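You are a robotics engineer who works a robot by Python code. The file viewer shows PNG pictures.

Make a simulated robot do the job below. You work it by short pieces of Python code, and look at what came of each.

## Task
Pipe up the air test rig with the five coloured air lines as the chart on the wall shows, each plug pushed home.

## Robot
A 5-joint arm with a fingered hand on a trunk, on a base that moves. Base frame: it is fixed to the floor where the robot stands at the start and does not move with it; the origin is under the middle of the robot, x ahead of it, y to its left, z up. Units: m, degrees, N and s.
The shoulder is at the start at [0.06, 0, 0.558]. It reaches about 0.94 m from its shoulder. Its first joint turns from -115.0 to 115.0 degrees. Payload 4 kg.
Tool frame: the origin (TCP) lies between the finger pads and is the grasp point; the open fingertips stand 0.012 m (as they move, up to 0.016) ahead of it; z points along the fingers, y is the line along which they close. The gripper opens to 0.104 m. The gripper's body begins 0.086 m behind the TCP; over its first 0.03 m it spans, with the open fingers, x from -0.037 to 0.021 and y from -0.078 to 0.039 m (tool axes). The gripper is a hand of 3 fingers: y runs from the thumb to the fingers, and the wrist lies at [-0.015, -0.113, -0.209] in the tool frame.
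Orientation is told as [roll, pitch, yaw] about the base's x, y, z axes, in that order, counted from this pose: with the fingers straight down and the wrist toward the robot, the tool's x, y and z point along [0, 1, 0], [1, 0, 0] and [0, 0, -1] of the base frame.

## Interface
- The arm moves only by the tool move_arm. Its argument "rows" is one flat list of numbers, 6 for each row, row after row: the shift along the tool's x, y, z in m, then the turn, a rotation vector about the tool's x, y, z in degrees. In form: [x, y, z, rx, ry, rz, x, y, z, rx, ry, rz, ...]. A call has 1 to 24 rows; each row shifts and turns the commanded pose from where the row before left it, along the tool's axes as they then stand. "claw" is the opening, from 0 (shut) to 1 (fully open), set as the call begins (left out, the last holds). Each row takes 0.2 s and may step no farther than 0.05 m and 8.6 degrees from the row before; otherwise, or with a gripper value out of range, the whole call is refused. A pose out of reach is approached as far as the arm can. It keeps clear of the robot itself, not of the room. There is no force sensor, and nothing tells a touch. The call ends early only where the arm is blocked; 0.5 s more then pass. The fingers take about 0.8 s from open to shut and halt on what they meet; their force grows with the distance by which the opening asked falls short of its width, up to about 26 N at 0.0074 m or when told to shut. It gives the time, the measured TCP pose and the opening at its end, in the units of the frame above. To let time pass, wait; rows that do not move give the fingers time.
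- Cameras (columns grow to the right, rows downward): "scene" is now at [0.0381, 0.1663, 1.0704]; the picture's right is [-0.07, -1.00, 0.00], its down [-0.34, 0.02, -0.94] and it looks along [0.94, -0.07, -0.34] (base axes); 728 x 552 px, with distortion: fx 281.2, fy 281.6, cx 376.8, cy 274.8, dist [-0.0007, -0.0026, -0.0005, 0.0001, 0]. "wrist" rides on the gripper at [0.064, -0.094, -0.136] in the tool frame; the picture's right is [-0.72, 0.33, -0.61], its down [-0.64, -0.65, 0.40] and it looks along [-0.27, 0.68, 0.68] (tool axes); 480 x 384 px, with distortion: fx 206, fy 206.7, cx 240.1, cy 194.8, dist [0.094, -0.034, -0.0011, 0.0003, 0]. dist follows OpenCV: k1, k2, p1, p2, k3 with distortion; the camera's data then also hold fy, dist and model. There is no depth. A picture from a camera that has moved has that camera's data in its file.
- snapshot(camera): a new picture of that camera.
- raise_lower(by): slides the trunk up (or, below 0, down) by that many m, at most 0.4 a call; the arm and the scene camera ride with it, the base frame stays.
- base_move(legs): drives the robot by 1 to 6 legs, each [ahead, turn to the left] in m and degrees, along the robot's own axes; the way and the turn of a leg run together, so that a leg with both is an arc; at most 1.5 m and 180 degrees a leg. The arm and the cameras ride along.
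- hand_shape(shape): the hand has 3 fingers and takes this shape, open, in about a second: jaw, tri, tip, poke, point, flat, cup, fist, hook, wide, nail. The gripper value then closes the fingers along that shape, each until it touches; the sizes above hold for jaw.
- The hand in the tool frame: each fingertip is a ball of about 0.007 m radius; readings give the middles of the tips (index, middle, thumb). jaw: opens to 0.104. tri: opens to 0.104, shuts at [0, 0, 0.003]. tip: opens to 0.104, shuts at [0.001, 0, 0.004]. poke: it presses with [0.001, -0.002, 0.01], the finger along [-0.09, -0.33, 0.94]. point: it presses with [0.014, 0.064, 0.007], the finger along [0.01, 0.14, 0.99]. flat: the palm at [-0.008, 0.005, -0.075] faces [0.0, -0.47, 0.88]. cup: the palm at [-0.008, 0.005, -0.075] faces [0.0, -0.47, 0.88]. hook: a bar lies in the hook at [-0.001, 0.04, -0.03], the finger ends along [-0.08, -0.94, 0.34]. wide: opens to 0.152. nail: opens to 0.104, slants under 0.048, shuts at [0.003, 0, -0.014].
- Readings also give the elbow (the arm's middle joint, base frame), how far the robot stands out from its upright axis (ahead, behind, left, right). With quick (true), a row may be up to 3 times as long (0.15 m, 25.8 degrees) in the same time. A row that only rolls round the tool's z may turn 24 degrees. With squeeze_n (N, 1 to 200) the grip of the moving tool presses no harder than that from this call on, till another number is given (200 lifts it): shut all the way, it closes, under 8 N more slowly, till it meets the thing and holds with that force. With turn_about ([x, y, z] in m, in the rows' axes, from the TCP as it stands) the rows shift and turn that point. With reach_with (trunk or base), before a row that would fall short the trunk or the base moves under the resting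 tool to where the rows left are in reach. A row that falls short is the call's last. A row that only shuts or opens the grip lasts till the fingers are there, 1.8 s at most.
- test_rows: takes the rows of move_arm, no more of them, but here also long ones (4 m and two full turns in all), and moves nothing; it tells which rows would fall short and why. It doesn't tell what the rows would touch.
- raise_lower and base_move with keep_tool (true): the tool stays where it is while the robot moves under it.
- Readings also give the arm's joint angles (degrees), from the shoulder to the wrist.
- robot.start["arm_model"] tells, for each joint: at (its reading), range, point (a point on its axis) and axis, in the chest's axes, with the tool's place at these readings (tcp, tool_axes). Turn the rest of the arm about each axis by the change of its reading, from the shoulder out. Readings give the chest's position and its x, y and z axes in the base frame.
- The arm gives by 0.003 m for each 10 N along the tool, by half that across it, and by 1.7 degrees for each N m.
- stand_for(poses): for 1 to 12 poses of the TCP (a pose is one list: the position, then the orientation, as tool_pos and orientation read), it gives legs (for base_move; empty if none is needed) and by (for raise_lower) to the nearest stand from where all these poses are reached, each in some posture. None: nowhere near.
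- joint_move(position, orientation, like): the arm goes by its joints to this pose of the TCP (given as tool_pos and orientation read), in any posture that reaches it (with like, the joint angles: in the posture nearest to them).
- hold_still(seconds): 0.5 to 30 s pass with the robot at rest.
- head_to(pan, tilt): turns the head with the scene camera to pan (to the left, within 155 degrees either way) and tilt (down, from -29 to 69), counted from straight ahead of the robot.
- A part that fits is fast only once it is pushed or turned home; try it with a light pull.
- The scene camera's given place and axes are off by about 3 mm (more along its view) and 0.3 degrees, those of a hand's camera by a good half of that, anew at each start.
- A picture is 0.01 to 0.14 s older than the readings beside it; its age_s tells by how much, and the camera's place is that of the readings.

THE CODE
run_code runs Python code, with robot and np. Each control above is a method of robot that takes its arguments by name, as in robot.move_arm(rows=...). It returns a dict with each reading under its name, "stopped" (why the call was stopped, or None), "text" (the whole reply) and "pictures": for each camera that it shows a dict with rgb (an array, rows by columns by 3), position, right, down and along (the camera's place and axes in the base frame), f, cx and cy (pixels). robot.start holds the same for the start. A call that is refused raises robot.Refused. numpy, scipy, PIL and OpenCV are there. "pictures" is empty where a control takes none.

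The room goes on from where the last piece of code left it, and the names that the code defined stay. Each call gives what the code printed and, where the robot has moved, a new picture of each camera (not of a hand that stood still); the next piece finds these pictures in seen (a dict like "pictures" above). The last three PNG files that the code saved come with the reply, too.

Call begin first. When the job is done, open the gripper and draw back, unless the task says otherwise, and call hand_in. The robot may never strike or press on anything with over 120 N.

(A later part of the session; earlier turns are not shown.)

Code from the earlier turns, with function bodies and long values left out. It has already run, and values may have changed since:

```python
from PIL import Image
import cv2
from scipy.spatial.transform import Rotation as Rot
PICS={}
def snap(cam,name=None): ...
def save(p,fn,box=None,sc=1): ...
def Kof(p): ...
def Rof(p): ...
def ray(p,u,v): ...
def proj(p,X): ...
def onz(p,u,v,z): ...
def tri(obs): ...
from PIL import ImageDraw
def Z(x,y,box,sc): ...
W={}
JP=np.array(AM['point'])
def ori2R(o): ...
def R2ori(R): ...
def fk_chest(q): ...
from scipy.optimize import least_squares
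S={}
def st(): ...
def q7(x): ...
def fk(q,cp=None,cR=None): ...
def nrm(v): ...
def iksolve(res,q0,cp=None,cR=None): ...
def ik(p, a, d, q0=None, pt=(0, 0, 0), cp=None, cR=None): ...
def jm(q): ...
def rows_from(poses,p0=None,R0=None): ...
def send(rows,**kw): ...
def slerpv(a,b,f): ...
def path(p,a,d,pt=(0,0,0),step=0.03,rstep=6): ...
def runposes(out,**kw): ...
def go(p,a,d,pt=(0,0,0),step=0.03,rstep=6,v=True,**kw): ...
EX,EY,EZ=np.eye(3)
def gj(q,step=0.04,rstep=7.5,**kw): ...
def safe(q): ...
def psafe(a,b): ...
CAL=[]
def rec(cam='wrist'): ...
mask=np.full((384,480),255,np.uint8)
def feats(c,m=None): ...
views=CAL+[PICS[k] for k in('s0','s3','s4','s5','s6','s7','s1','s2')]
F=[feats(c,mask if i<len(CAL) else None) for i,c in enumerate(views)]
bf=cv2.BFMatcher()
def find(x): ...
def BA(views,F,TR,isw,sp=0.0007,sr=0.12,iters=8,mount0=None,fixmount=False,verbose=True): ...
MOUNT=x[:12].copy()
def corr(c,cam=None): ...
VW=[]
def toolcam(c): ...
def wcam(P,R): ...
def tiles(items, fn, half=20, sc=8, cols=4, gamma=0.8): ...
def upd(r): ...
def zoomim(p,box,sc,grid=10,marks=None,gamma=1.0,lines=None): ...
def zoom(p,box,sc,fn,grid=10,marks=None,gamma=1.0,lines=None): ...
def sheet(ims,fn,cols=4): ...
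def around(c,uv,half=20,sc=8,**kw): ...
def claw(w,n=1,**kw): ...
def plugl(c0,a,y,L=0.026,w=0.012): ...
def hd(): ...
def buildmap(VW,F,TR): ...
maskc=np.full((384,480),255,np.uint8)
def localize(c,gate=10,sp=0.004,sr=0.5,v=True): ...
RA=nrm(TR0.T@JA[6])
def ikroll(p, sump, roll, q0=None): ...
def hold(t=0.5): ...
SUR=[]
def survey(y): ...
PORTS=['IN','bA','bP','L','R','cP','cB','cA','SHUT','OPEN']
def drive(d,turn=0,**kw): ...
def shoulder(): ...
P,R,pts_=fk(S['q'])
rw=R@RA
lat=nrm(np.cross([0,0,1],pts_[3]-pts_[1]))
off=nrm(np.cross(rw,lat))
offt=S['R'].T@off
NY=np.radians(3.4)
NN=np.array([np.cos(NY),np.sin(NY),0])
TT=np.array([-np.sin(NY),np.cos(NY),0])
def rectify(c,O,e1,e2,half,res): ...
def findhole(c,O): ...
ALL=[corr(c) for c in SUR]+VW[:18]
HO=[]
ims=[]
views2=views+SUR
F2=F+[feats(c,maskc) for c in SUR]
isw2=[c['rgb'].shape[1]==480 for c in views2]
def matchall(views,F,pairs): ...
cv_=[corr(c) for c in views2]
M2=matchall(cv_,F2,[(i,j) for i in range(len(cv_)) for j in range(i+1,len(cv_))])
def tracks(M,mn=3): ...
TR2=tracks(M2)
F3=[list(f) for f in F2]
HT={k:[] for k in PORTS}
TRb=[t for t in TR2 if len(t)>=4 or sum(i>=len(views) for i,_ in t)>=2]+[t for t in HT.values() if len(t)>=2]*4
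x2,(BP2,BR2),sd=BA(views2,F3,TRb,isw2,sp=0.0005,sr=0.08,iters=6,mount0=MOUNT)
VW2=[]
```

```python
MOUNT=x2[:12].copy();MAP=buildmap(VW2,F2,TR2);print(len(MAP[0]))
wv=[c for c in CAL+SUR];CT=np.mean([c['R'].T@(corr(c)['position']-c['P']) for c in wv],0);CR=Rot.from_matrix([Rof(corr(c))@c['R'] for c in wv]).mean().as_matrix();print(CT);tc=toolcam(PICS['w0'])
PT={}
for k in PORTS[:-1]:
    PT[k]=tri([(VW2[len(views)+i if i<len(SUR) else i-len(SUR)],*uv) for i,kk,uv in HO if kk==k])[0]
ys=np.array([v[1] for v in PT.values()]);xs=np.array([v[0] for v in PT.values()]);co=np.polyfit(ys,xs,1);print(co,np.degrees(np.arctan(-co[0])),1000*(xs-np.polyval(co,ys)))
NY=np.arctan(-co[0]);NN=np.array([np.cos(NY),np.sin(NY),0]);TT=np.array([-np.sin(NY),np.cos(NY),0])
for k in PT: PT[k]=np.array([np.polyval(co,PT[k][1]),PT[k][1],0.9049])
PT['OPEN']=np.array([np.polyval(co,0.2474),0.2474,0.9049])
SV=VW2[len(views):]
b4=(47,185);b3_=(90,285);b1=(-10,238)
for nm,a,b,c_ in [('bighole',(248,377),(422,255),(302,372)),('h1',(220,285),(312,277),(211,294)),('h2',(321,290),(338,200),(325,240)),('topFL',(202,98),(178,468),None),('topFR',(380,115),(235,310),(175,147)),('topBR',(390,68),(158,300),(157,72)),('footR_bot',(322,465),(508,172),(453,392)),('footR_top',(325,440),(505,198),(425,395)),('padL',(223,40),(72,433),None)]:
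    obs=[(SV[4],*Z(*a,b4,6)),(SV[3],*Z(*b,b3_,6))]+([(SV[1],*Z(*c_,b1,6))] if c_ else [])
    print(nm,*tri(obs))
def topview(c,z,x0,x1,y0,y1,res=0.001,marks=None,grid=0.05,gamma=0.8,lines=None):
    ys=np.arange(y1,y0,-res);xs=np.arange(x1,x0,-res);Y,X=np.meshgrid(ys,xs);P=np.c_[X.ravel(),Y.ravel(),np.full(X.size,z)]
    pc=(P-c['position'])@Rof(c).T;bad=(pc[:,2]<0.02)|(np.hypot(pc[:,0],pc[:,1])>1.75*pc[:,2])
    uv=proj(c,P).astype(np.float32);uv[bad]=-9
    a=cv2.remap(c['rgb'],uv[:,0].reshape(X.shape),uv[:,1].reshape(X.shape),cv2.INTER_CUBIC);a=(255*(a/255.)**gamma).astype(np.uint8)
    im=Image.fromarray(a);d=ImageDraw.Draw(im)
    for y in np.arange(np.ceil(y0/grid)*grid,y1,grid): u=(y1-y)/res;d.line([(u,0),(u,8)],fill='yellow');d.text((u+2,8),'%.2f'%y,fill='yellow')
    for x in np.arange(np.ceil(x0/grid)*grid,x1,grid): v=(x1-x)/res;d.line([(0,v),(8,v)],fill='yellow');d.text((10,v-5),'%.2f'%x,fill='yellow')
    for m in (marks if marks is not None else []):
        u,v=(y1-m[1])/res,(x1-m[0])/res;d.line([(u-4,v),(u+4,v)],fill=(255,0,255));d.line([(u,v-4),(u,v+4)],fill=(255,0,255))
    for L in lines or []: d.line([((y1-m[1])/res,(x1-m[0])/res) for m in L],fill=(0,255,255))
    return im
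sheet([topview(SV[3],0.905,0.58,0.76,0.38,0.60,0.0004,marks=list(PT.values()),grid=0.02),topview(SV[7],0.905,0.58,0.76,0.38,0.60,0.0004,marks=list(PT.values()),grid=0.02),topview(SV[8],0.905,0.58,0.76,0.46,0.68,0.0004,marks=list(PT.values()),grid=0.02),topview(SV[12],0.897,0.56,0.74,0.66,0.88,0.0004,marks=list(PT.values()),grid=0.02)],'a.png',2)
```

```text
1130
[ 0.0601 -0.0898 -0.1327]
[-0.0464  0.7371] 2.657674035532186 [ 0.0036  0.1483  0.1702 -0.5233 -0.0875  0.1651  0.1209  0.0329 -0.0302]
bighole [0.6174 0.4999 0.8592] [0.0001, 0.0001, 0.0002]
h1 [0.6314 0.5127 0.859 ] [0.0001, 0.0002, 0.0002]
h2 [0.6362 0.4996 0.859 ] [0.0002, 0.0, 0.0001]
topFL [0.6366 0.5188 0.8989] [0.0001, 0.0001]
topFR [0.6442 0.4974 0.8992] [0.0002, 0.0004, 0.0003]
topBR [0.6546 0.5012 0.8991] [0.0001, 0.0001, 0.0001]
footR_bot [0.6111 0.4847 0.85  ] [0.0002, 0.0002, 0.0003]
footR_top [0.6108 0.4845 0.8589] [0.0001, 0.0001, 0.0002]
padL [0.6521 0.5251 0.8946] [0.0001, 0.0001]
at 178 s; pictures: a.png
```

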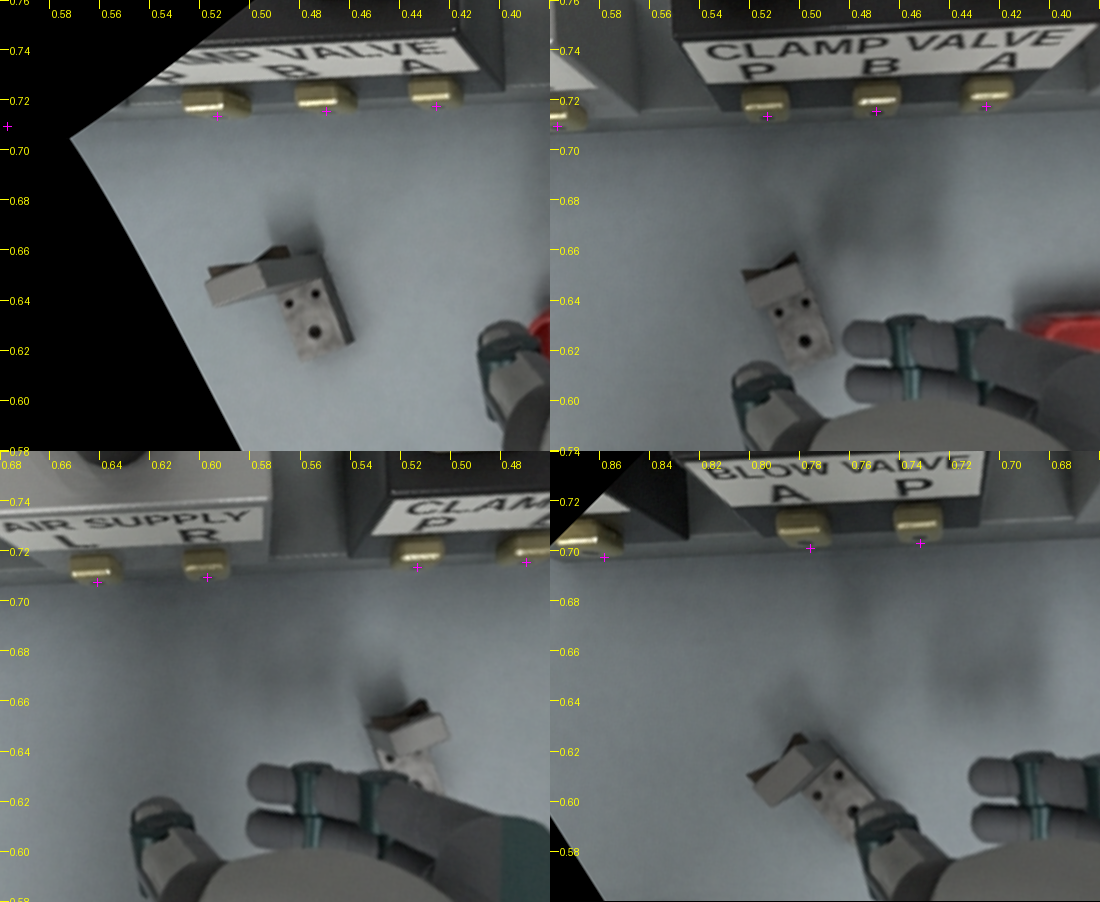

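```python
from scipy.optimize import minimize
from scipy.spatial import ConvexHull
TZ=0.850;PL=0.026;PW=0.012
def boxpts(c0,a,y,L,w):
    a=nrm(a);y=nrm(y-a*(a@y));z=np.cross(a,y)
    return np.array([c0+a*i*L/2+y*j*w/2+z*k*w/2 for i in(1,-1) for j in(1,-1) for k in(1,-1)])
def colprob(c,col):
    a=c['rgb'].astype(float)+1;r,g,b=a[...,0],a[...,1],a[...,2];s=r+g+b
    if col=='yellow': f=((r+g)/2-b)/90
    elif col=='red': f=(r-(g+b)/2)/90
    elif col=='green': f=(g-(r+b)/2)/40
    elif col=='blue': f=(b-(r+g)/2-8)/70
    elif col=='black': f=(105-s/3)/70
    return np.clip(f,0,1)
def sdhull(uv,G):
    h=ConvexHull(uv);return (G@h.equations[:,:2].T+h.equations[:,2]).max(1)
def fittable(c,col,x0,free=False,z=None,rad=0.022):
    f=colprob(c,col)
    def model(x):
        L,w=(x[3],x[4]) if free else (PL,PW)
        return boxpts(np.array([x[0],x[1],(TZ+w/2) if z is None else z]),[np.cos(x[2]),np.sin(x[2]),0],np.array([-np.sin(x[2]),np.cos(x[2]),0]),L,w)
    x=np.array(list(x0)+([PL,PW] if free else []),float)
    for blur,marg in((3,14),(1.5,6),(0.6,3),(0.6,3)):
        uv=proj(c,model(x));lo=np.maximum(uv.min(0).astype(int)-marg,0);hi=np.minimum(uv.max(0).astype(int)+marg+2,[f.shape[1],f.shape[0]])
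        U,V=np.meshgrid(np.arange(lo[0],hi[0]),np.arange(lo[1],hi[1]));G=np.c_[U.ravel(),V.ravel()]
        G=G[sdhull(uv,G)<marg];ff=(cv2.GaussianBlur(f,(0,0),blur) if blur>1 else f)[G[:,1],G[:,0]]
        o=least_squares(lambda x:1/(1+np.exp(np.clip(sdhull(proj(c,model(x)),G)/(blur*0.6),-30,30)))-ff,x,x_scale=[.001,.001,.05]+([.001,.001] if free else []),diff_step=None)
        x=o.x
    return x
def showplug(c,c0,a,y,half=30,sc=10,**kw):
    return around(c,proj(c,c0),half,sc,lines=[proj(c,L) for L in plugl(c0,a,y,PL,PW)],**kw)
c=corr(PICS['w0'])
xx=fittable(c,'yellow',[0.428,0.203,np.radians(88)],True);print(xx,np.degrees(xx[2]))
c0=np.array([xx[0],xx[1],TZ+xx[4]/2]);a=np.array([np.cos(xx[2]),np.sin(xx[2]),0])
sheet([around(c,proj(c,c0),30,12,lines=[proj(c,L) for L in plugl(c0,a,np.cross(EZ,a),xx[3],xx[4])]),topview(c,c0[2],0.41,0.446,0.17,0.235,0.0001,grid=0.005)],'a.png')
CMD={}
def resetcmd(): CMD['p']=S['p'].copy();CMD['R']=S['R'].copy()
def runposes(out,**kw):
    for i in range(0,len(out),24):
        ch=[(o[0],o[1]) for o in out[i:i+24]]
        r=send(rows_from(ch,CMD['p'],CMD['R']),**kw)
        if r.get('stopped') or any('reach' in l or 'short' in l or 'block' in l for l in S['odd']): resetcmd();return False
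        CMD['p'],CMD['R']=ch[-1]
    return True
def jm(q):
    p,R,_=fk(q)
    r=upd(robot.joint_move(position=[float(x) for x in p],orientation=[float(x) for x in R2ori(R)],like=[float(x) for x in q]));CMD['p'],CMD['R']=p,R;return r
def drive(d,turn=0,**kw):
    r=upd(robot.base_move(legs=[[float(d),float(turn)]],**kw));resetcmd();return r
```

```text
[0.4304 0.2037 1.6154 0.0248 0.0092] 92.55665756393152
at 178 s; pictures: a.png
```

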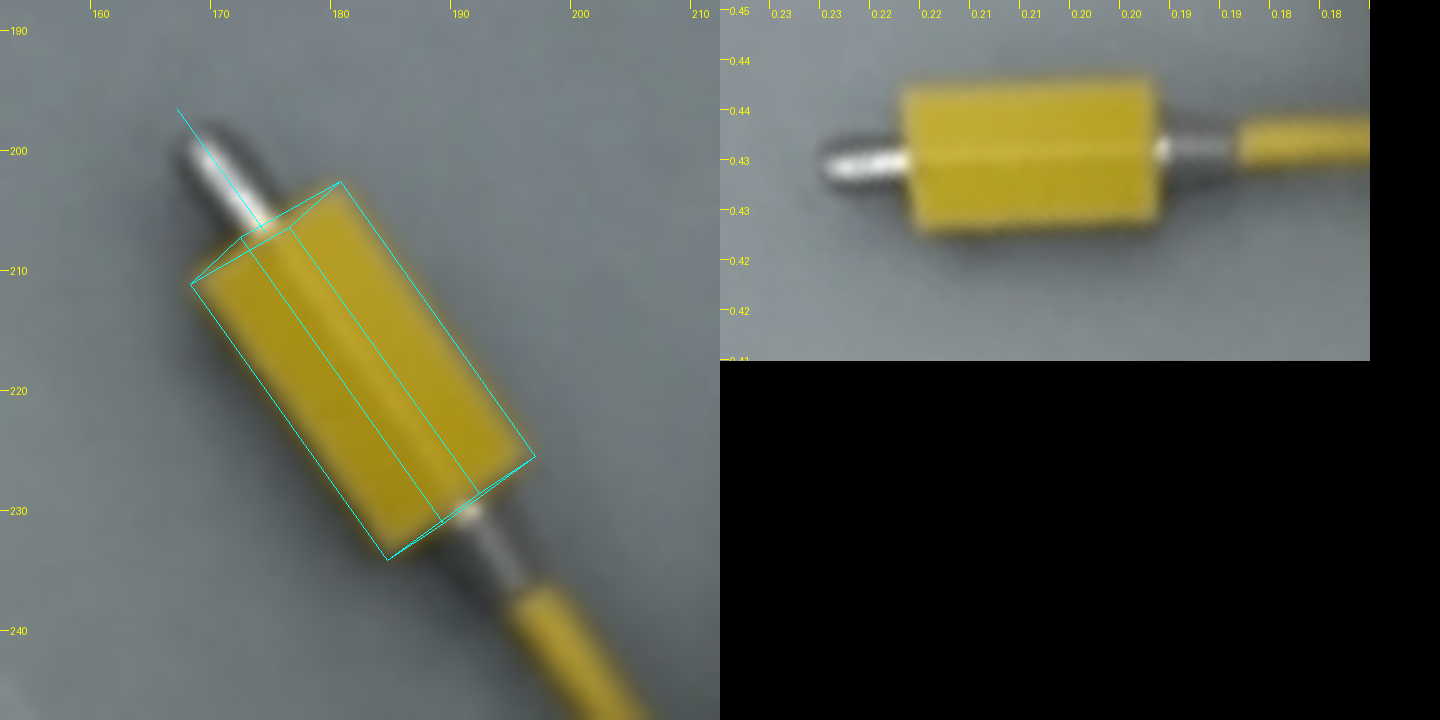

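```python
def box3(x):
    a=np.array([np.cos(x[3]),np.sin(x[3]),0]);y=np.cross(EZ,a);y=y*np.cos(x[7])+EZ*np.sin(x[7]);z=np.cross(a,y)
    return np.array([x[:3]+a*i*x[4]/2+y*j*x[5]/2+z*k*x[6]/2 for i in(1,-1) for j in(1,-1) for k in(1,-1)])
def multifit(col,x0,cands,maxd=0.3):
    x=np.array(x0,float);use=[]
    for c,m in cands:
        v=x[:3]-c['position'];uv=proj(c,box3(x))
        if nrm(v)@c['along']>0.55 and np.linalg.norm(v)<maxd and uv.min()>4 and uv[:,0].max()<475 and uv[:,1].max()<380 and all(m[int(b),int(a)] for a,b in uv): use.append(c)
    for marg in(7,4):
        D=[]
        for c in use:
            f=colprob(c,col);uv=proj(c,box3(x));U,V=np.meshgrid(np.arange(480),np.arange(384));G=np.c_[U.ravel(),V.ravel()];sd_=sdhull(uv,G);G=G[sd_<marg]
            ff=f[G[:,1],G[:,0]];ff=np.clip(ff/np.percentile(ff[sd_[sd_<marg]<-1],40),0,1);D.append((c,G,ff))
        x=least_squares(lambda x:np.concatenate([1/(1+np.exp(np.clip(sdhull(proj(c,box3(x)),G)/0.5,-30,30)))-ff for c,G,ff in D]),x,x_scale=[.001]*3+[.05]+[.001]*3+[.05]).x
    print(col,len(use),x[:3],np.degrees(x[[3,7]]),1000*x[4:7]);return x,use
cands=[(c,mask) for c in VW2[:18]]+[(c,maskc) for c in SV]
ims=[]
for col,x0 in [('yellow',[0.4304,0.2037,0.855,1.615,.025,.01,.01,0]),('red',[0.620,0.101,0.855,1.6,.025,.01,.01,0]),('blue',[0.491,0.4743,0.855,1.55,.025,.01,.01,0]),('black',[0.5327,0.4767,0.855,1.55,.025,.01,.01,0]),('green',[0.4621,0.12,0.855,1.55,.025,.01,.01,0])]:
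    x,use=multifit(col,x0,cands,0.33)
    for c in use[:3]: ims.append(around(c,proj(c,x[:3]),32,5,marks=proj(c,box3(x)),gamma=0.7))
sheet(ims,'a.png',5)
```

```text
Traceback (most recent call last):
  File "code25", line 20, in <module>
    x,use=multifit(col,x0,cands,0.33)
          ~~~~~~~~^^^^^^^^^^^^^^^^^^^
  File "code25", line 15, in multifit
    x=least_squares(lambda x:np.concatenate([1/(1+np.exp(np.clip(sdhull(proj(c,box3(x)),G)/0.5,-30,30)))-ff for c,G,ff in D]),x,x_scale=[.001]*3+[.05]+[.001]*3+[.05]).x
      ~~~~~~~~~~~~~^^^^^^^^^^^^^^^^^^^^^^^^^^^^^^^^^^^^^^^^^^^^^^^^^^^^^^^^^^^^^^^^^^^^^^^^^^^^^^^^^^^^^^^^^^^^^^^^^^^^^^^^^^^^^^^^^^^^^^^^^^^^^^^^^^^^^^^^^^^^^^^^^^^
  File "code25", line 15, in <lambda>
    x=least_squares(lambda x:np.concatenate([1/(1+np.exp(np.clip(sdhull(proj(c,box3(x)),G)/0.5,-30,30)))-ff for c,G,ff in D]),x,x_scale=[.001]*3+[.05]+[.001]*3+[.05]).x
                             ~~~~~~~~~~~~~~^^^^^^^^^^^^^^^^^^^^^^^^^^^^^^^^^^^^^^^^^^^^^^^^^^^^^^^^^^^^^^^^^^^^^^^^^^^^^^^^^^
ValueError: need at least one array to concatenate
at 178 s; pictures: none, as the robot has not moved
```

```python
c=SV[14];print(onz(c,30,314,0.855),onz(c,4,308,0.855),onz(c,58,318,.855));c=SV[13];print(onz(c,206,347,.855),onz(c,260,375,.855))
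jm(ikroll([0.50,0.80,1.02],150,20)[0]);st()
drive(0.15);print(shoulder(),hd())
PV=[]
for (p_,sp,ro) in [([0.50,0.93,0.93],143,0),([0.49,0.92,0.92],165,60),([0.54,0.93,0.92],130,-30),([0.48,0.92,0.91],150,20)]:
    q,e=ikroll(p_,sp,ro);assert e<1e-3
    gj(q);hold();PV.append(corr(rec()));print(1000*(S['p']-p_))
sheet([Image.fromarray(c['rgb']) for c in PV],'a.png',2)
```

```text
[0.5301 0.9532 0.855 ] [0.5301 0.9707 0.855 ] [0.5314 0.9346 0.855 ]
[0.532  0.9463 0.855 ] [0.4547 0.9392 0.855 ]
t 180.4 p [0.5006 0.8011 1.0192] ori [9.8, 8.7, -14.7] q [ 92.2   7.6 120.4  22.1  19.9] open 0.0242 base [0.0199, 0.7066, 93.5] chest [0.028  0.7041 1.0975]
[0.0125 0.9117 1.096 ] 93.37101378450173
[-0.3 -1.6  0.2]
[-1.5 -1.3 -1.5]
[ 0.4 -1.5  1.1]
[ 0.   0.2 -1. ]
at 193 s; pictures: scene, wrist, a.png
```

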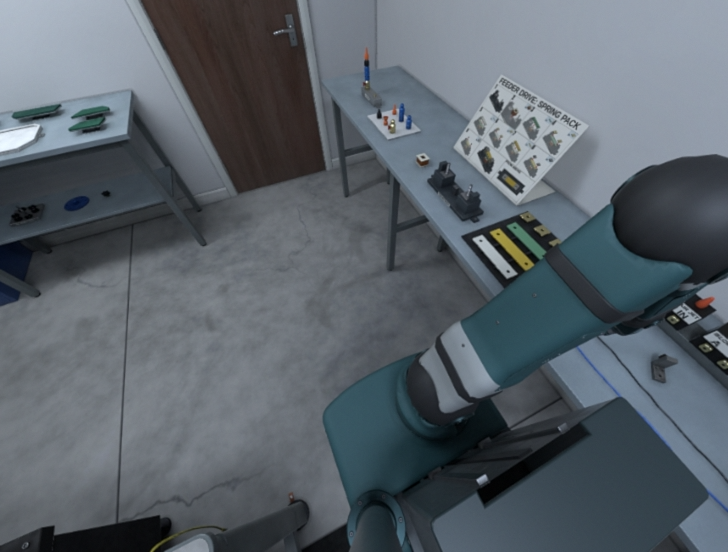

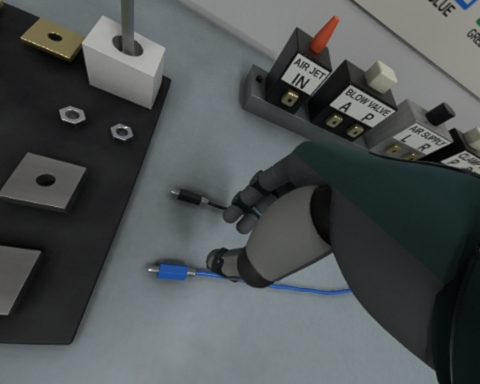

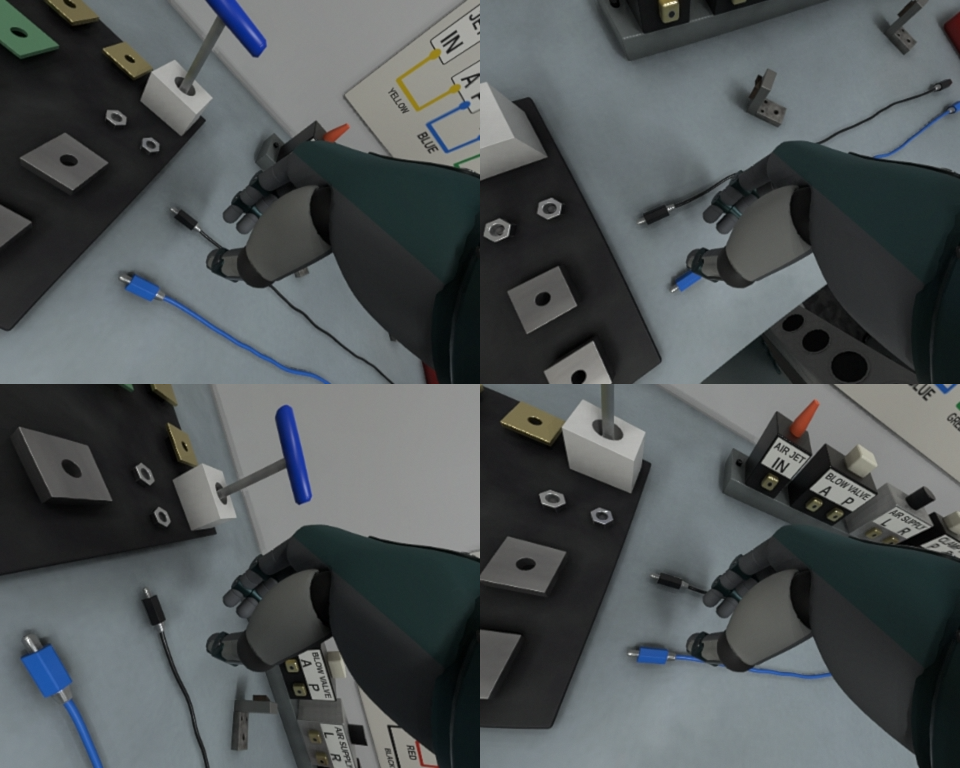

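```python
ims=[]
for col,x0 in [('blue',[0.4547,0.944,0.855,1.55,.025,.01,.01,0]),('black',[0.530,0.952,0.855,1.6,.025,.01,.01,0])]:
    x,use=multifit(col,x0,[(c,maskc) for c in PV+[SV[13],SV[14]]],0.3)
    for c in use[:4]: ims.append(around(c,proj(c,x[:3]),45 if col=='blue' else 30,5 if col=='blue' else 7.5,marks=proj(c,box3(x)),gamma=0.6))
sheet(ims,'a.png',4)
for c in PV:
    x=fittable(c,'black',[0.530,0.952,1.6],True);print(x,np.degrees(x[2]))
```

```text
blue 3 [0.4549 0.9489 0.8584] [94.263  25.9431] [23.3683  9.1001  8.0643]
black 5 [0.5306 0.9526 0.8554] [ 91.6784 -11.1026] [27.0502 17.3871  0.    ]
[0.5288 0.9544 1.5724 0.0267 0.0108] 90.09177830388482
[0.5306 0.9393 1.5757 0.0524 0.0141] 90.2821575398175
[0.5306 0.9528 1.5632 0.0248 0.0108] 89.56368970483918
[0.5313 0.9403 1.6226 0.052  0.0127] 92.96605747638316
at 193 s; pictures: a.png
```

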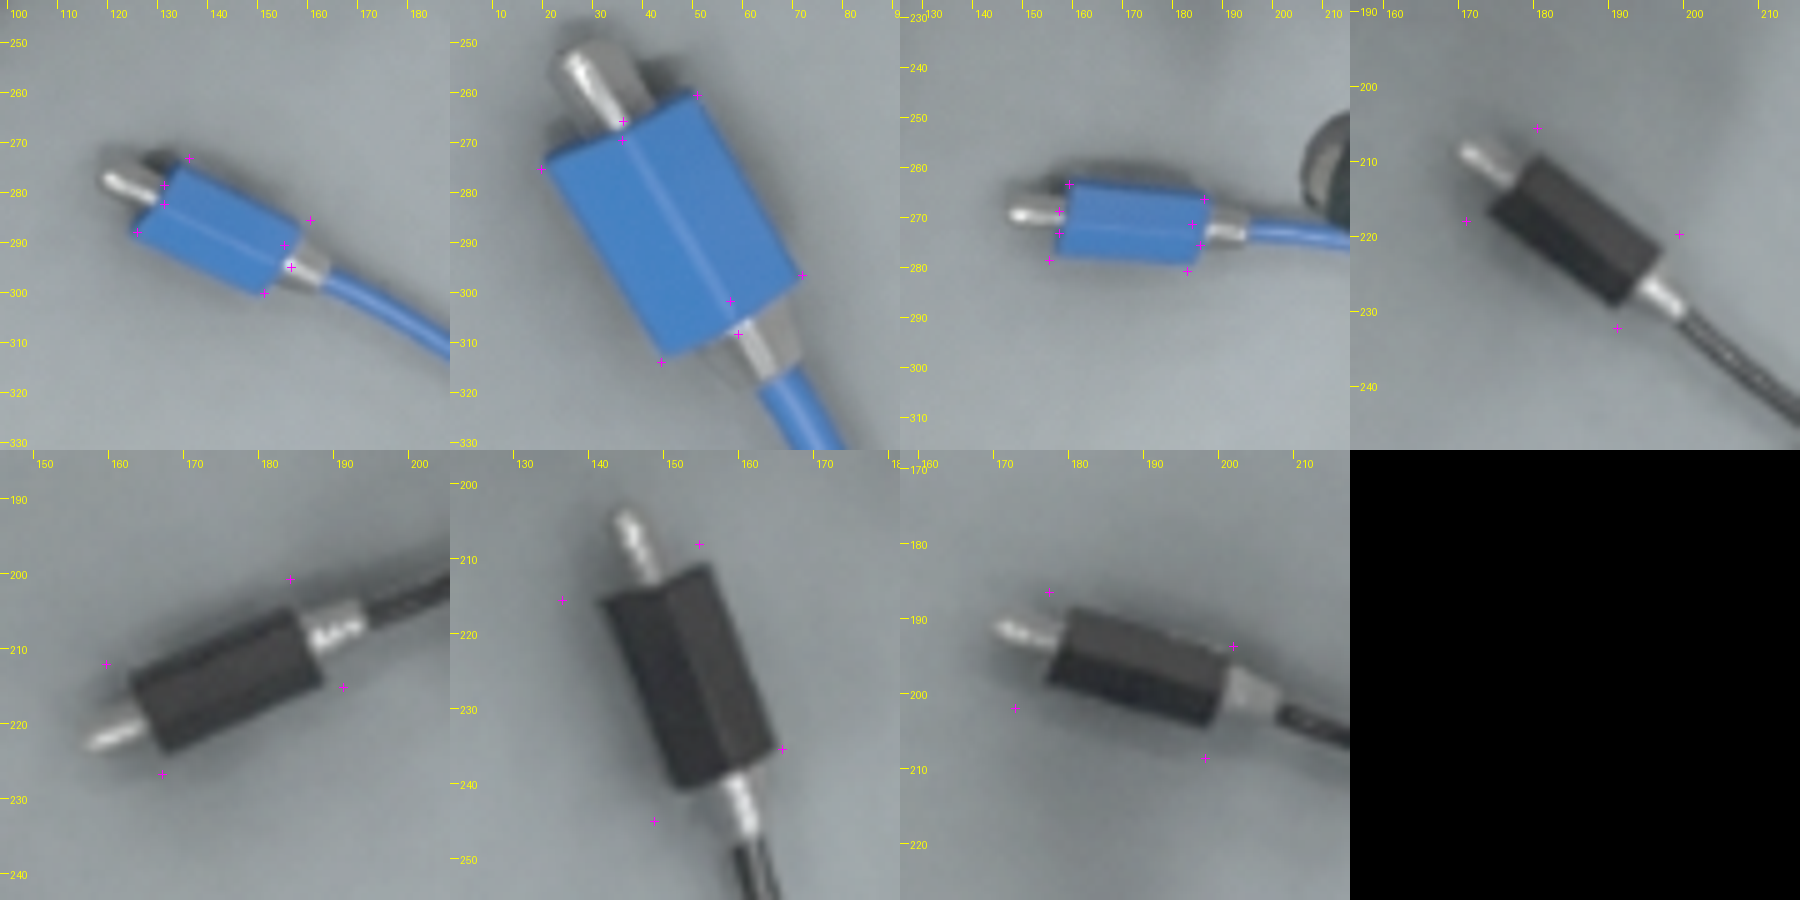

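```python
def colprob(c,col):
    a=c['rgb'].astype(float)+1;r,g,b=a[...,0],a[...,1],a[...,2];s=r+g+b
    if col=='yellow': f=((r+g)/2-b-10)/95
    elif col=='red': f=(r-(g+b)/2)/100
    elif col=='green': f=(g-(r+b)/2-3)/45
    elif col=='blue': f=(b-r-10)/105
    elif col=='black': f=(75-s/3)/45
    return np.clip(f,0,1)
for c in PV:
    x=fittable(c,'black',[0.530,0.952,1.6],True);print(x,np.degrees(x[2]))
for c in (PV[0],PV[2],PV[3]):
    x=fittable(c,'blue',[0.4547,0.948,1.6],True);print(x,np.degrees(x[2]))
c=PV[2];x=fittable(c,'blue',[0.4547,0.948,1.6],True)
c0=np.array([x[0],x[1],TZ+x[4]/2]);a=np.array([np.cos(x[2]),np.sin(x[2]),0])
sheet([around(c,proj(c,c0),45,9,lines=[proj(c,L) for L in plugl(c0,a,np.cross(EZ,a),x[3],x[4])]),topview(c,c0[2],0.435,0.475,0.915,0.98,0.0001,grid=0.005)],'a.png')
```

```text
[0.5301 0.9526 1.5796 0.0233 0.0088] 90.50440652896923
[0.5301 0.9526 1.597  0.0236 0.0124] 91.49867769499006
[0.5326 0.9521 1.569  0.0239 0.009 ] 89.89508490320681
[0.5318 0.9513 1.5796 0.0237 0.0102] 90.50635164135556
[0.4543 0.9487 1.6364 0.0226 0.0103] 93.75975772355962
[0.4561 0.9482 1.6397 0.0233 0.0096] 93.94750600104322
[0.4559 0.9477 1.6456 0.023  0.0108] 94.28855608126501
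at 193 s; pictures: a.png
```

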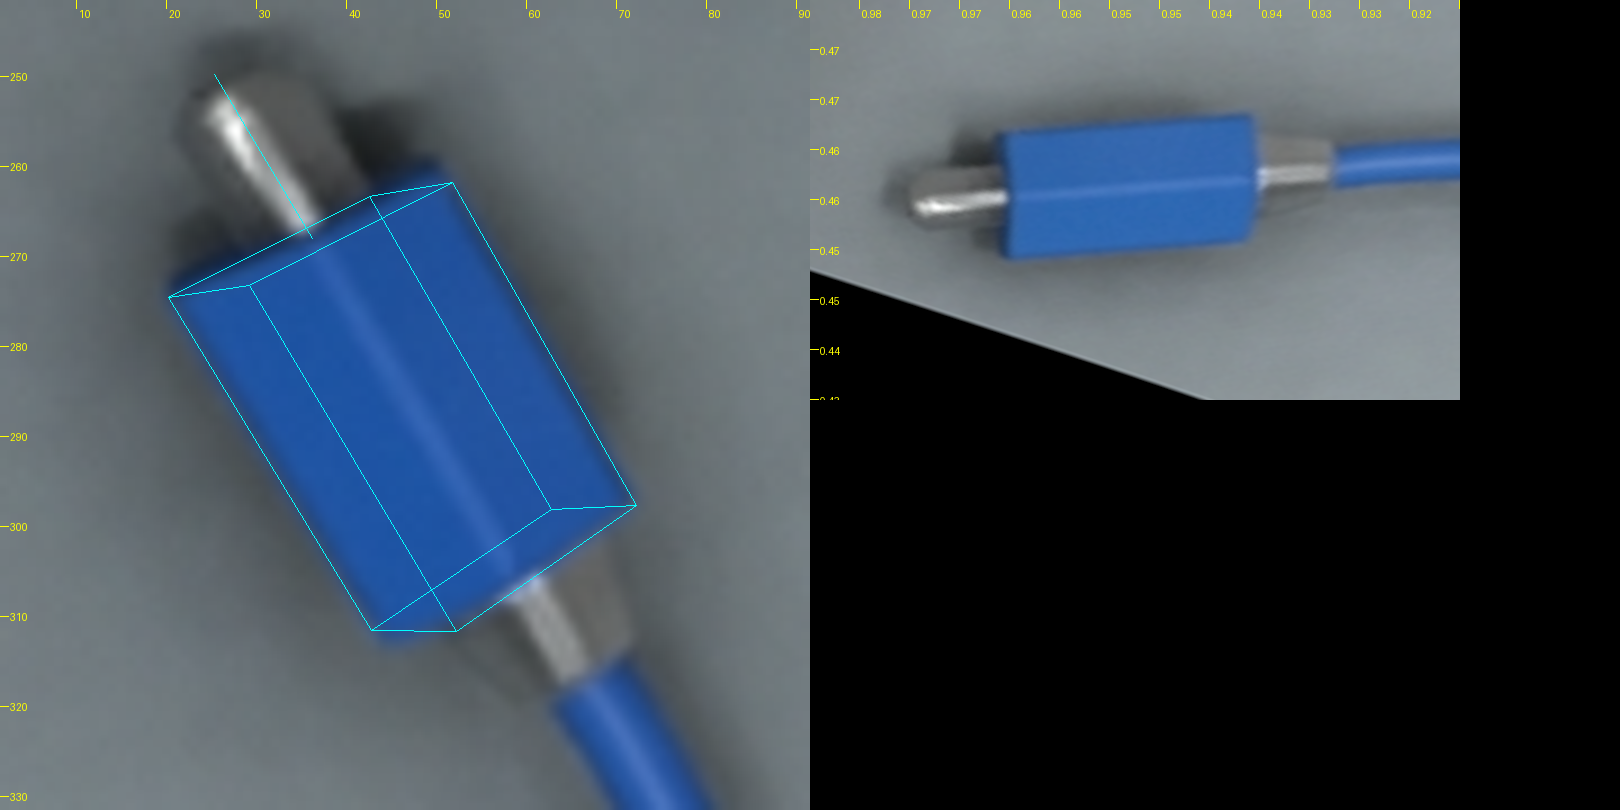

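```python
sheet([around(SV[5],(147,342),28,9,gamma=0.5),around(SV[4],(48,356),36,7,gamma=0.5),around(SV[6],(312,358),25,10,gamma=0.6),around(SV[6],(297,315),25,10,gamma=0.5),around(PV[1],(172,214),25,10,gamma=0.45),around(SV[14],(33,314),33,7.5,gamma=0.45),around(VW2[10],(63,325),36,7,gamma=0.6),around(SV[3],(348,68),20,12,gamma=0.6)],'a.png',4)
```

```text
at 193 s; pictures: none, as the robot has not moved
```

```python
Image.open('a.png').resize((1600,800),Image.LANCZOS).save('b.png')
```

```text
at 193 s; pictures: b.png
```

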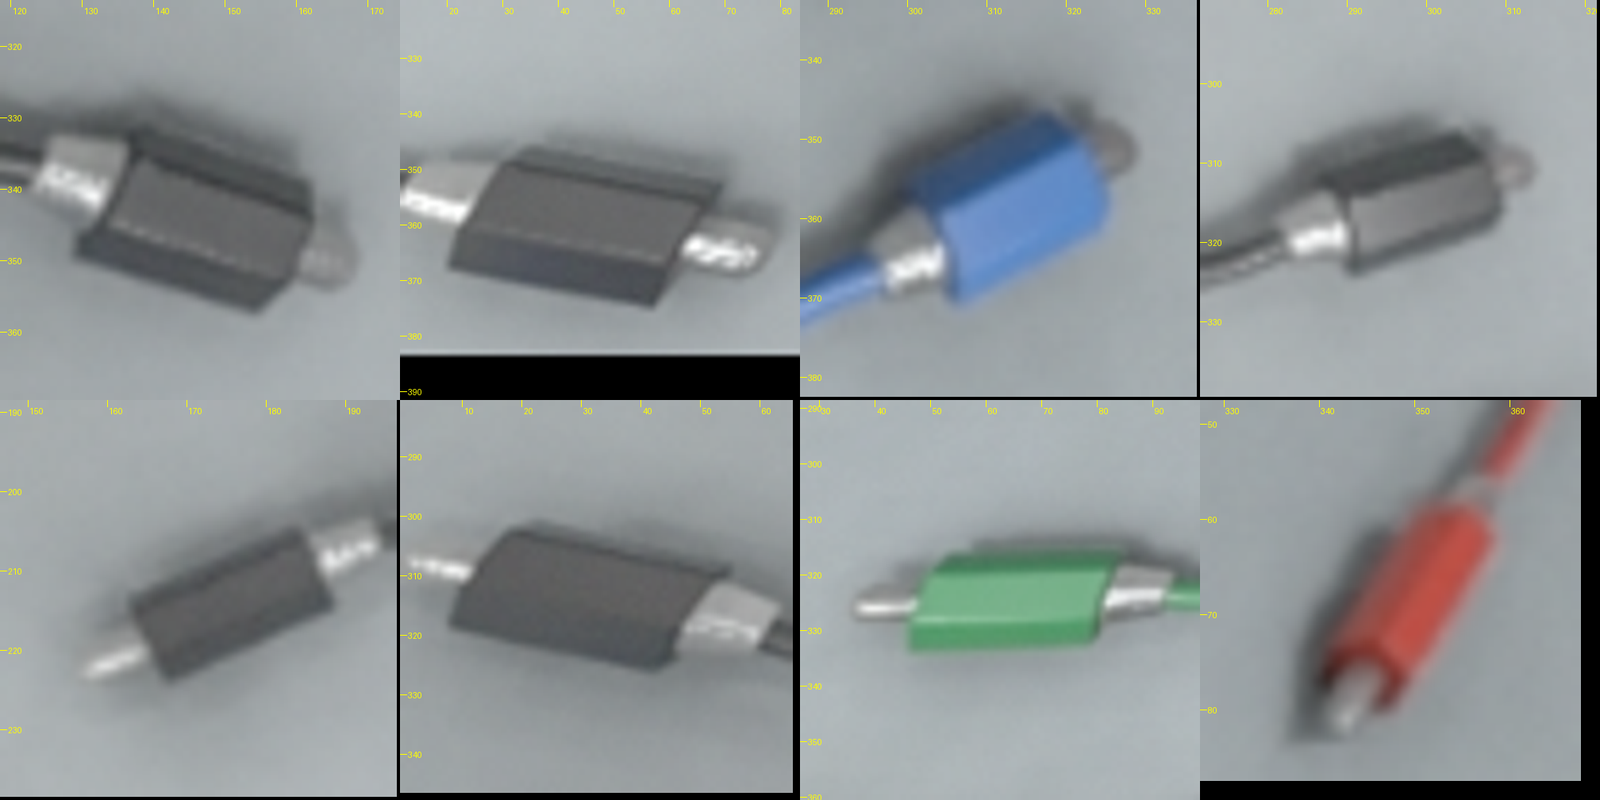

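```python
gj(ikroll([0.42,0.92,1.10],160,0)[0])
claw(0.012)
qv=q7([-15,-12,55,100,0]);print(S['cR'].T@(fk(qv)[0]-S['cp']))
gj(q7([80,-12,70,90,0]));gj(qv)
def lookat(X):
    v=S['cR'].T@(np.array(X)-S['cp'])-np.array([0.0,0.166,0.512])
    return upd(robot.head_to(pan=float(np.degrees(np.arctan2(v[1],v[0]))),tilt=float(np.clip(np.degrees(np.arctan2(-v[2],np.hypot(v[0],v[1]))),-29,69))))
lookat(S['p']+[0,0,0.05]);HV=[]
for ro in (0,60,120,170,-60,-120):
    q=qv.copy();q[6]=ro;gj(q,rstep=8.2);hold();HV.append(corr(rec('scene')))
def toolview(c,e1,e2,O=(0,0,-0.05),half=0.085,res=0.0004,gamma=0.6):
    im,g=rectify(c,c['P']+c['R']@np.array(O),c['R']@e1,c['R']@e2,half,res)
    im=Image.fromarray((255*(im/255.)**gamma).astype(np.uint8));d=ImageDraw.Draw(im);O=np.array(O)
    for s_ in np.arange(-0.14,0.1,0.02):
        u=(s_-O@e1+half)/res;v=(s_-O@e2+half)/res
        d.line([(u,0),(u,1000)],fill=(255,255,0) if abs(s_)<1e-6 else (90,90,160));d.text((u+2,2),'%d'%round(s_*1000),fill='yellow');d.line([(0,v),(1000,v)],fill=(255,255,0) if abs(s_)<1e-6 else (90,90,160));d.text((2,v+2),'%d'%round(s_*1000),fill='yellow')
    return im
ims=[]
for c in HV:
    v=c['R'].T@(c['position']-c['P']);print(v)
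    ims.append(toolview(c,EX,EZ,O=(0,0.03*np.sign(v[1]),-0.05)) if abs(v[1])>abs(v[0]) else toolview(c,EY,EZ))
sheet(ims,'a.png',3)
```

```text
[0.3362 0.0906 0.416 ]
[ 0.1423 -0.2847 -0.1171]
[-0.1016 -0.3142 -0.0937]
[-0.2585 -0.1642 -0.2108]
[-0.2024 -0.0021 -0.331 ]
[ 0.2279 -0.0993 -0.2584]
[ 0.0722  0.052  -0.3729]
at 224 s; pictures: scene, wrist, a.png
```

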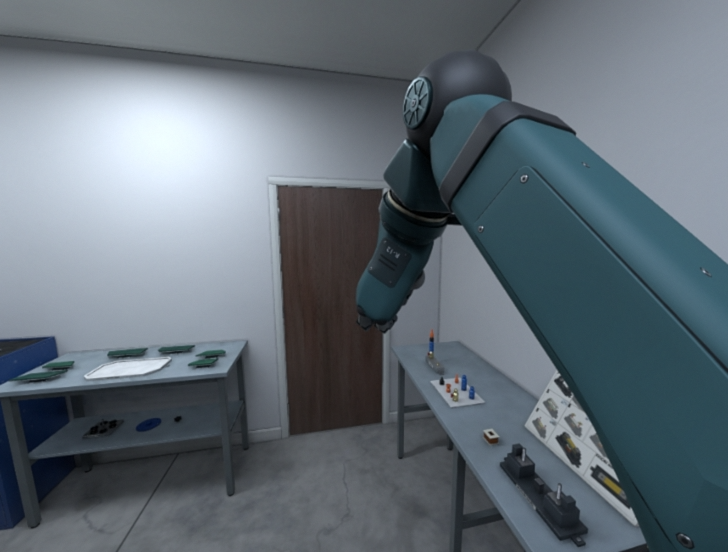

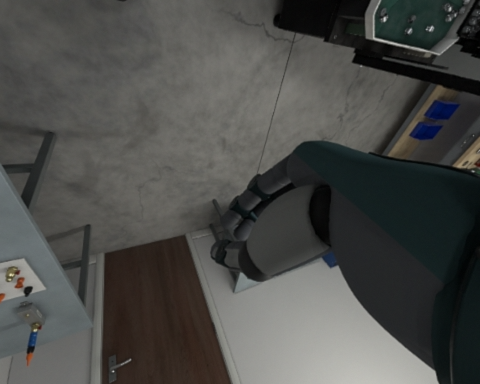

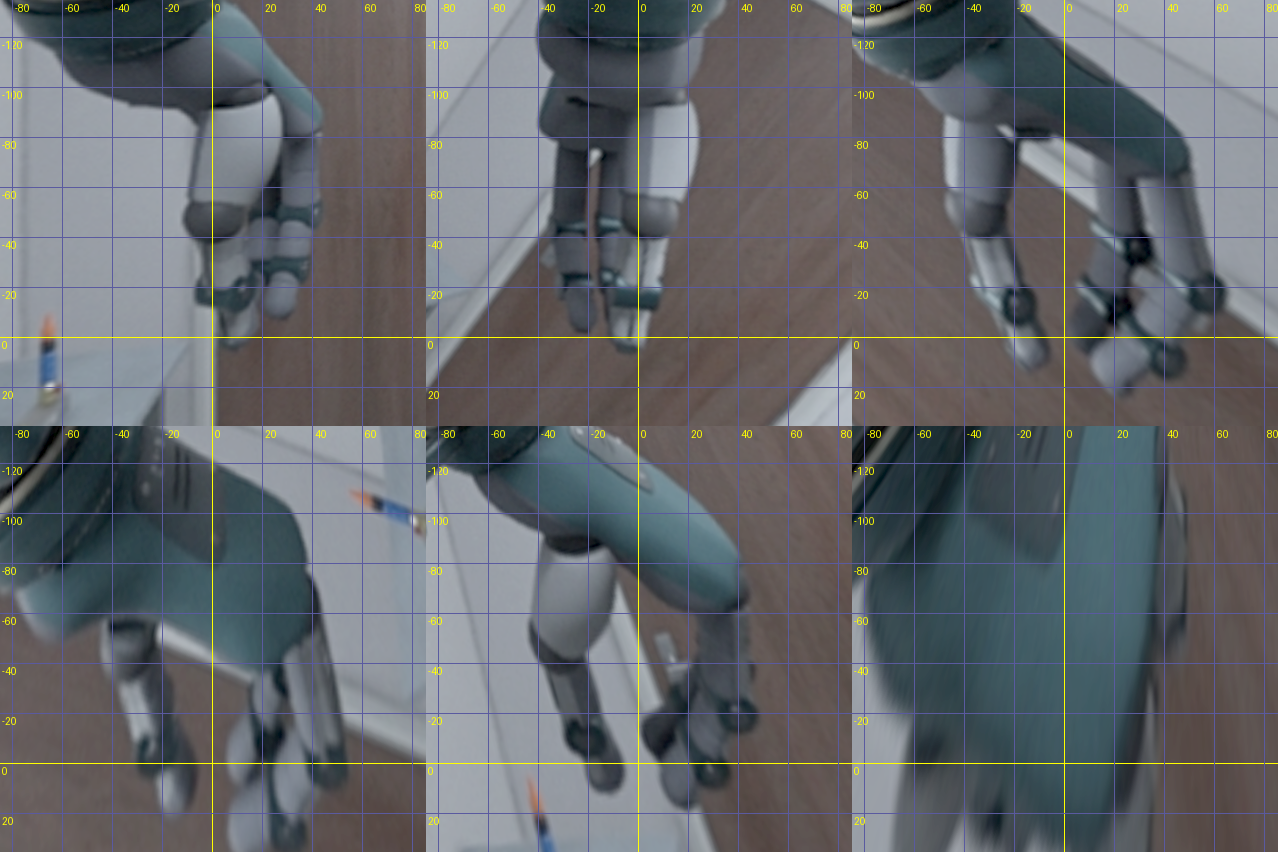

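```python
q=qv.copy();gj(q,rstep=8.2);gj(q7([80,-12,70,90,0]));claw(0.028)
gj(ikroll([0.50,0.94,0.95],143,0)[0]);upd(robot.head_to(pan=-85,tilt=48))
def hexpts(c0,a,y,L,w):
    # y points to a vertex; w across flats
    a=nrm(a);y=nrm(y-a*(a@y));z=np.cross(a,y);R=w/np.sqrt(3)
    return np.array([c0+a*i*L/2+R*(y*np.cos(k*np.pi/3)+z*np.sin(k*np.pi/3)) for i in(1,-1) for k in range(6)])
boxpts=hexpts
NL=0.0095
def plugl(c0,a,y,L=None,w=None):
    L=L or PL;w=w or PW;a=nrm(a);c0=np.array(c0);H=hexpts(c0,a,np.array(y),L,w)
    return [H[[0,1,2,3,4,5,0]],H[[6,7,8,9,10,11,6]]]+[H[[k,k+6]] for k in range(6)]+[np.array([c0+a*L/2,c0+a*(L/2+NL)])]
for c in PV:
    x=fittable(c,'black',[0.530,0.952,1.6],True);print(x,np.degrees(x[2]))
for c in (PV[0],PV[2],PV[3]):
    x=fittable(c,'blue',[0.4547,0.948,1.6],True);print(x,np.degrees(x[2]))
print(fittable(corr(PICS['w0']),'yellow',[0.428,0.203,np.radians(88)],True))
c=PV[2];x=fittable(c,'blue',[0.4547,0.948,1.6],True)
c0=np.array([x[0],x[1],TZ+x[4]/2]);a=np.array([np.cos(x[2]),np.sin(x[2]),0])
around(c,proj(c,c0),45,8,lines=[proj(c,L) for L in plugl(c0,a,np.cross(EZ,a),x[3],x[4])]).save('a.png')
```

```text
[0.5293 0.9529 1.59   0.0226 0.0118] 91.09887947487174
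[0.5303 0.9526 1.5916 0.0237 0.012 ] 91.19426750069458
[0.5314 0.9524 1.5733 0.0232 0.0116] 90.14561728525777
[0.5313 0.9515 1.5984 0.0231 0.0131] 91.58237319278923
[0.4544 0.9487 1.6493 0.0227 0.0107] 94.49954505102725
[0.4561 0.9484 1.6482 0.0229 0.0111] 94.43740964104227
[0.4561 0.9477 1.6499 0.0233 0.0105] 94.52949493654135
[0.4296 0.2035 1.6129 0.0239 0.0118]
at 240 s; pictures: scene, wrist, a.png
```

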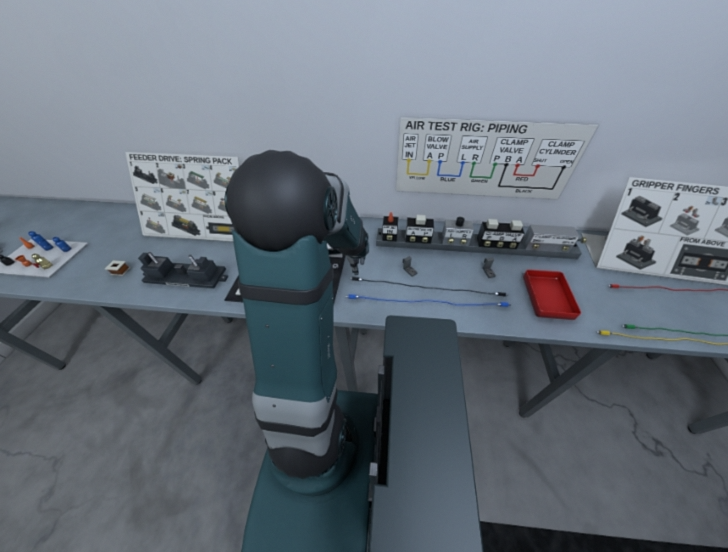

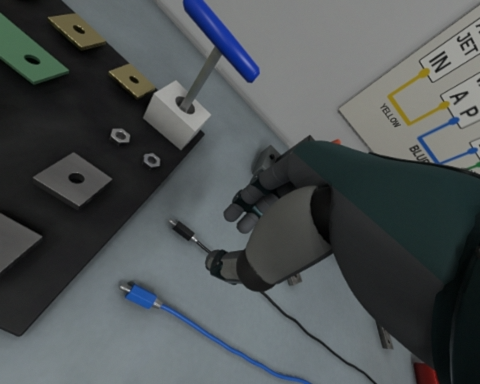

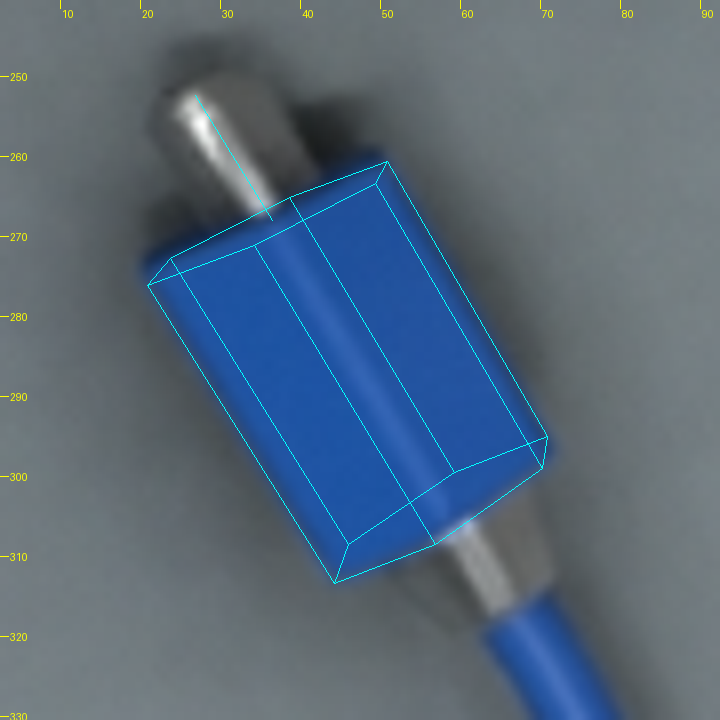

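```python
PL=0.024;PW=0.012;NL=0.010
def yv(yaw,sg,tilt=2):
    a=np.array([np.cos(yaw),np.sin(yaw),0]);y=np.cross(a,EZ)*sg
    return a,y*np.cos(np.radians(tilt))+EZ*np.sin(np.radians(tilt))
def pickinfo(x,sg,cp=None,cR=None):
    a,y=yv(x[2],sg);pt=np.array([0.0025 if sg>0 else -0.007,0,0.005])
    q,e=ik([x[0],x[1],TZ+0.006],EY,y,q7([90,20,110,15,0]),pt,cp,cR);P,R,_=fk(q,cp,cR)
    return q,e,np.degrees(np.arcsin(R[:,2]@a))
def measure(col,x0,sg,offs=((-0.03,0.03),(-0.035,0.022))):
    xs=[];x=np.array(x0,float);ims=[]
    for dx,dz in offs:
        a,y=yv(x[2],sg);xt=a*sg
        go(np.array([x[0],x[1],TZ+0.006+dz])+xt*dx,EY,y,pt=(0,0,0.005),v=False);hold();c=corr(rec());S['c']=c
        x=fittable(c,col,x);xs.append(x);a=yv(x[2],sg)[0]
        ims.append(showplug(c,[x[0],x[1],TZ+0.006],a,np.cross(EZ,a),35,8,gamma=0.7))
        print('fit',x[:2],np.degrees(x[2]).round(1),'read err',(1000*(S['p']-CMD['p'])).round(1))
    sheet(ims,'a.png');return np.mean(xs,0)
xb=np.array([0.5306,0.9524,np.radians(91)]);print(pickinfo(xb,1))
drive(-0.02);print(shoulder(),hd(),pickinfo(xb,1))
jm(ik([0.5306,0.925,0.90],EY,yv(xb[2],1)[1])[0])
xb=measure('black',xb,1)
```

```text
(array([ 90.9409,  30.6688,   0.    , 123.2442,   0.    , -13.2596,   1.7818]), 4.137542052706881e-16, np.float64(1.321475538341092))
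[0.0162 0.8894 1.0969] 93.38830003738123 (array([ 88.7916,  30.7962,   0.    , 123.0807,   0.    , -13.3337,   4.4929]), 3.4578813552135816e-16, np.float64(3.072551849906982))
fit [0.5306 0.952 ] 90.5 read err [-0.2  1.   0.6]
fit [0.5297 0.9513] 90.0 read err [0.3 1.3 0.1]
at 246 s; pictures: scene, wrist, a.png
```

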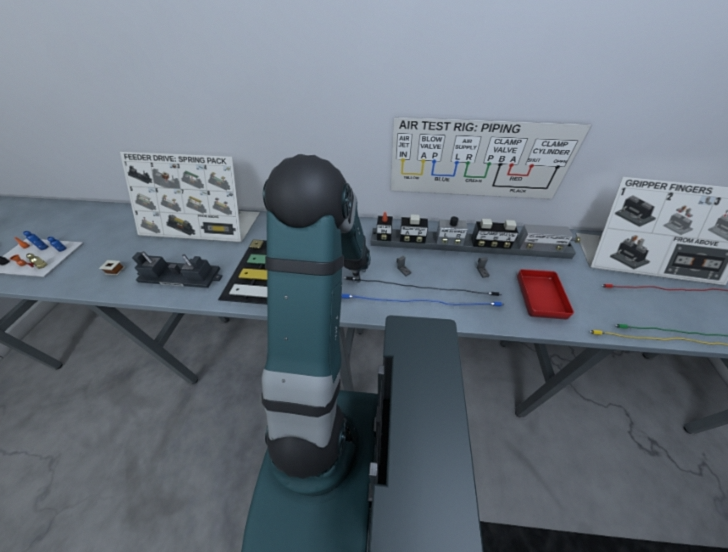

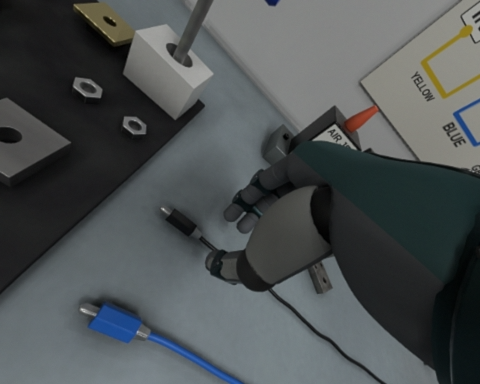

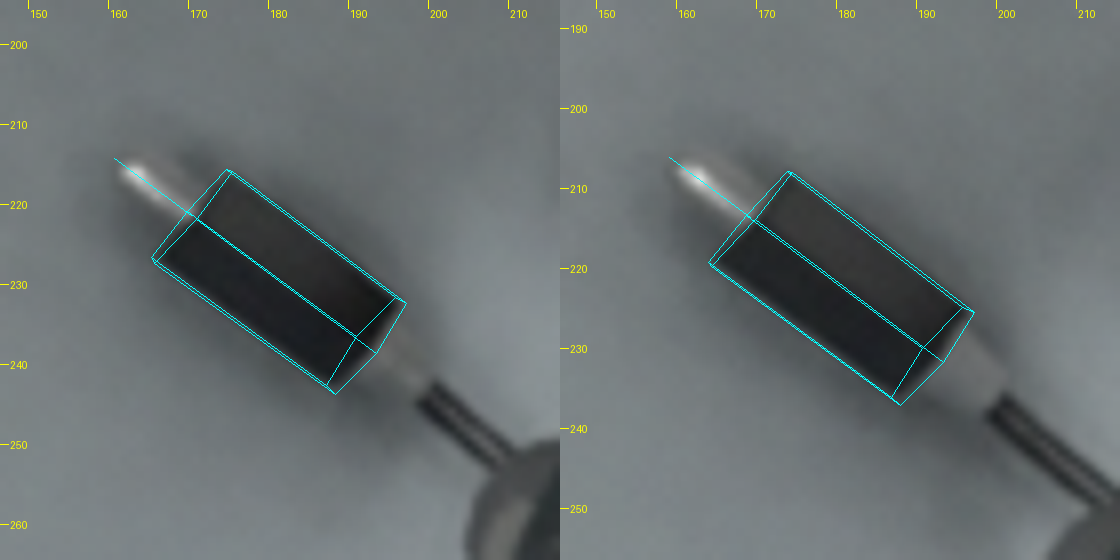

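```python
def descend(x,sg,press=0.0005,tilt=2):
    a,y=yv(x[2],sg,tilt);pt=np.array([0.0025 if sg>0 else -0.007,0,0.005]);T=np.array([x[0],x[1],TZ+0.006])
    go(T+[0,0,0.015],EY,y,pt,v=False);go(T+[0,0,0.004],EY,y,pt,step=0.004,v=False);hold()
    e=S['p']+S['R']@pt-(T+[0,0,0.004]);print('err',(1000*e).round(1))
    go(T-0.6*e-[0,0,press],EY,y,pt,step=0.002,v=False);hold()
    print('at',(1000*(S['p']+S['R']@pt-T)).round(1),'tips z',[(1000*((S['p']+S['R']@np.array(t))[2]-TZ)).round(1) for t in S['r']['fingertips']])
    return pt
def inhand(c,c0=None,a=None,y=EY,half=35,sc=10,gamma=0.6):
    t=toolcam(c);return around(t,(220,238),half,sc,gamma=gamma,lines=None if c0 is None else [proj(t,L) for L in plugl(c0,a,y)])
pt=descend(xb,1);c1=rec()
ag=S['R'].T@yv(xb[2],1)[0];cg=S['R'].T@(np.array([xb[0],xb[1],TZ+0.006])-S['p']);print(cg,ag)
claw(0,squeeze_n=5);hold();print(S['r']['opening'],S['r']['fingertips']);c2=rec()
sheet([inhand(c,cg,ag) for c in(c1,c2)],'a.png')
```

```text
err [-0.7 -0.1  1. ]
at [0.2 0.6 2.7] tips z [np.float64(10.7), np.float64(9.7), np.float64(10.2)]
[ 0.0018 -0.0003  0.0077] [0.9985 0.002  0.0541]
0.0074 [[0.0065, 0.0098, 0.004], [-0.011, 0.0083, 0.0042], [0.0007, -0.0145, 0.0028]]
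at 252 s; pictures: scene, wrist, a.png
```

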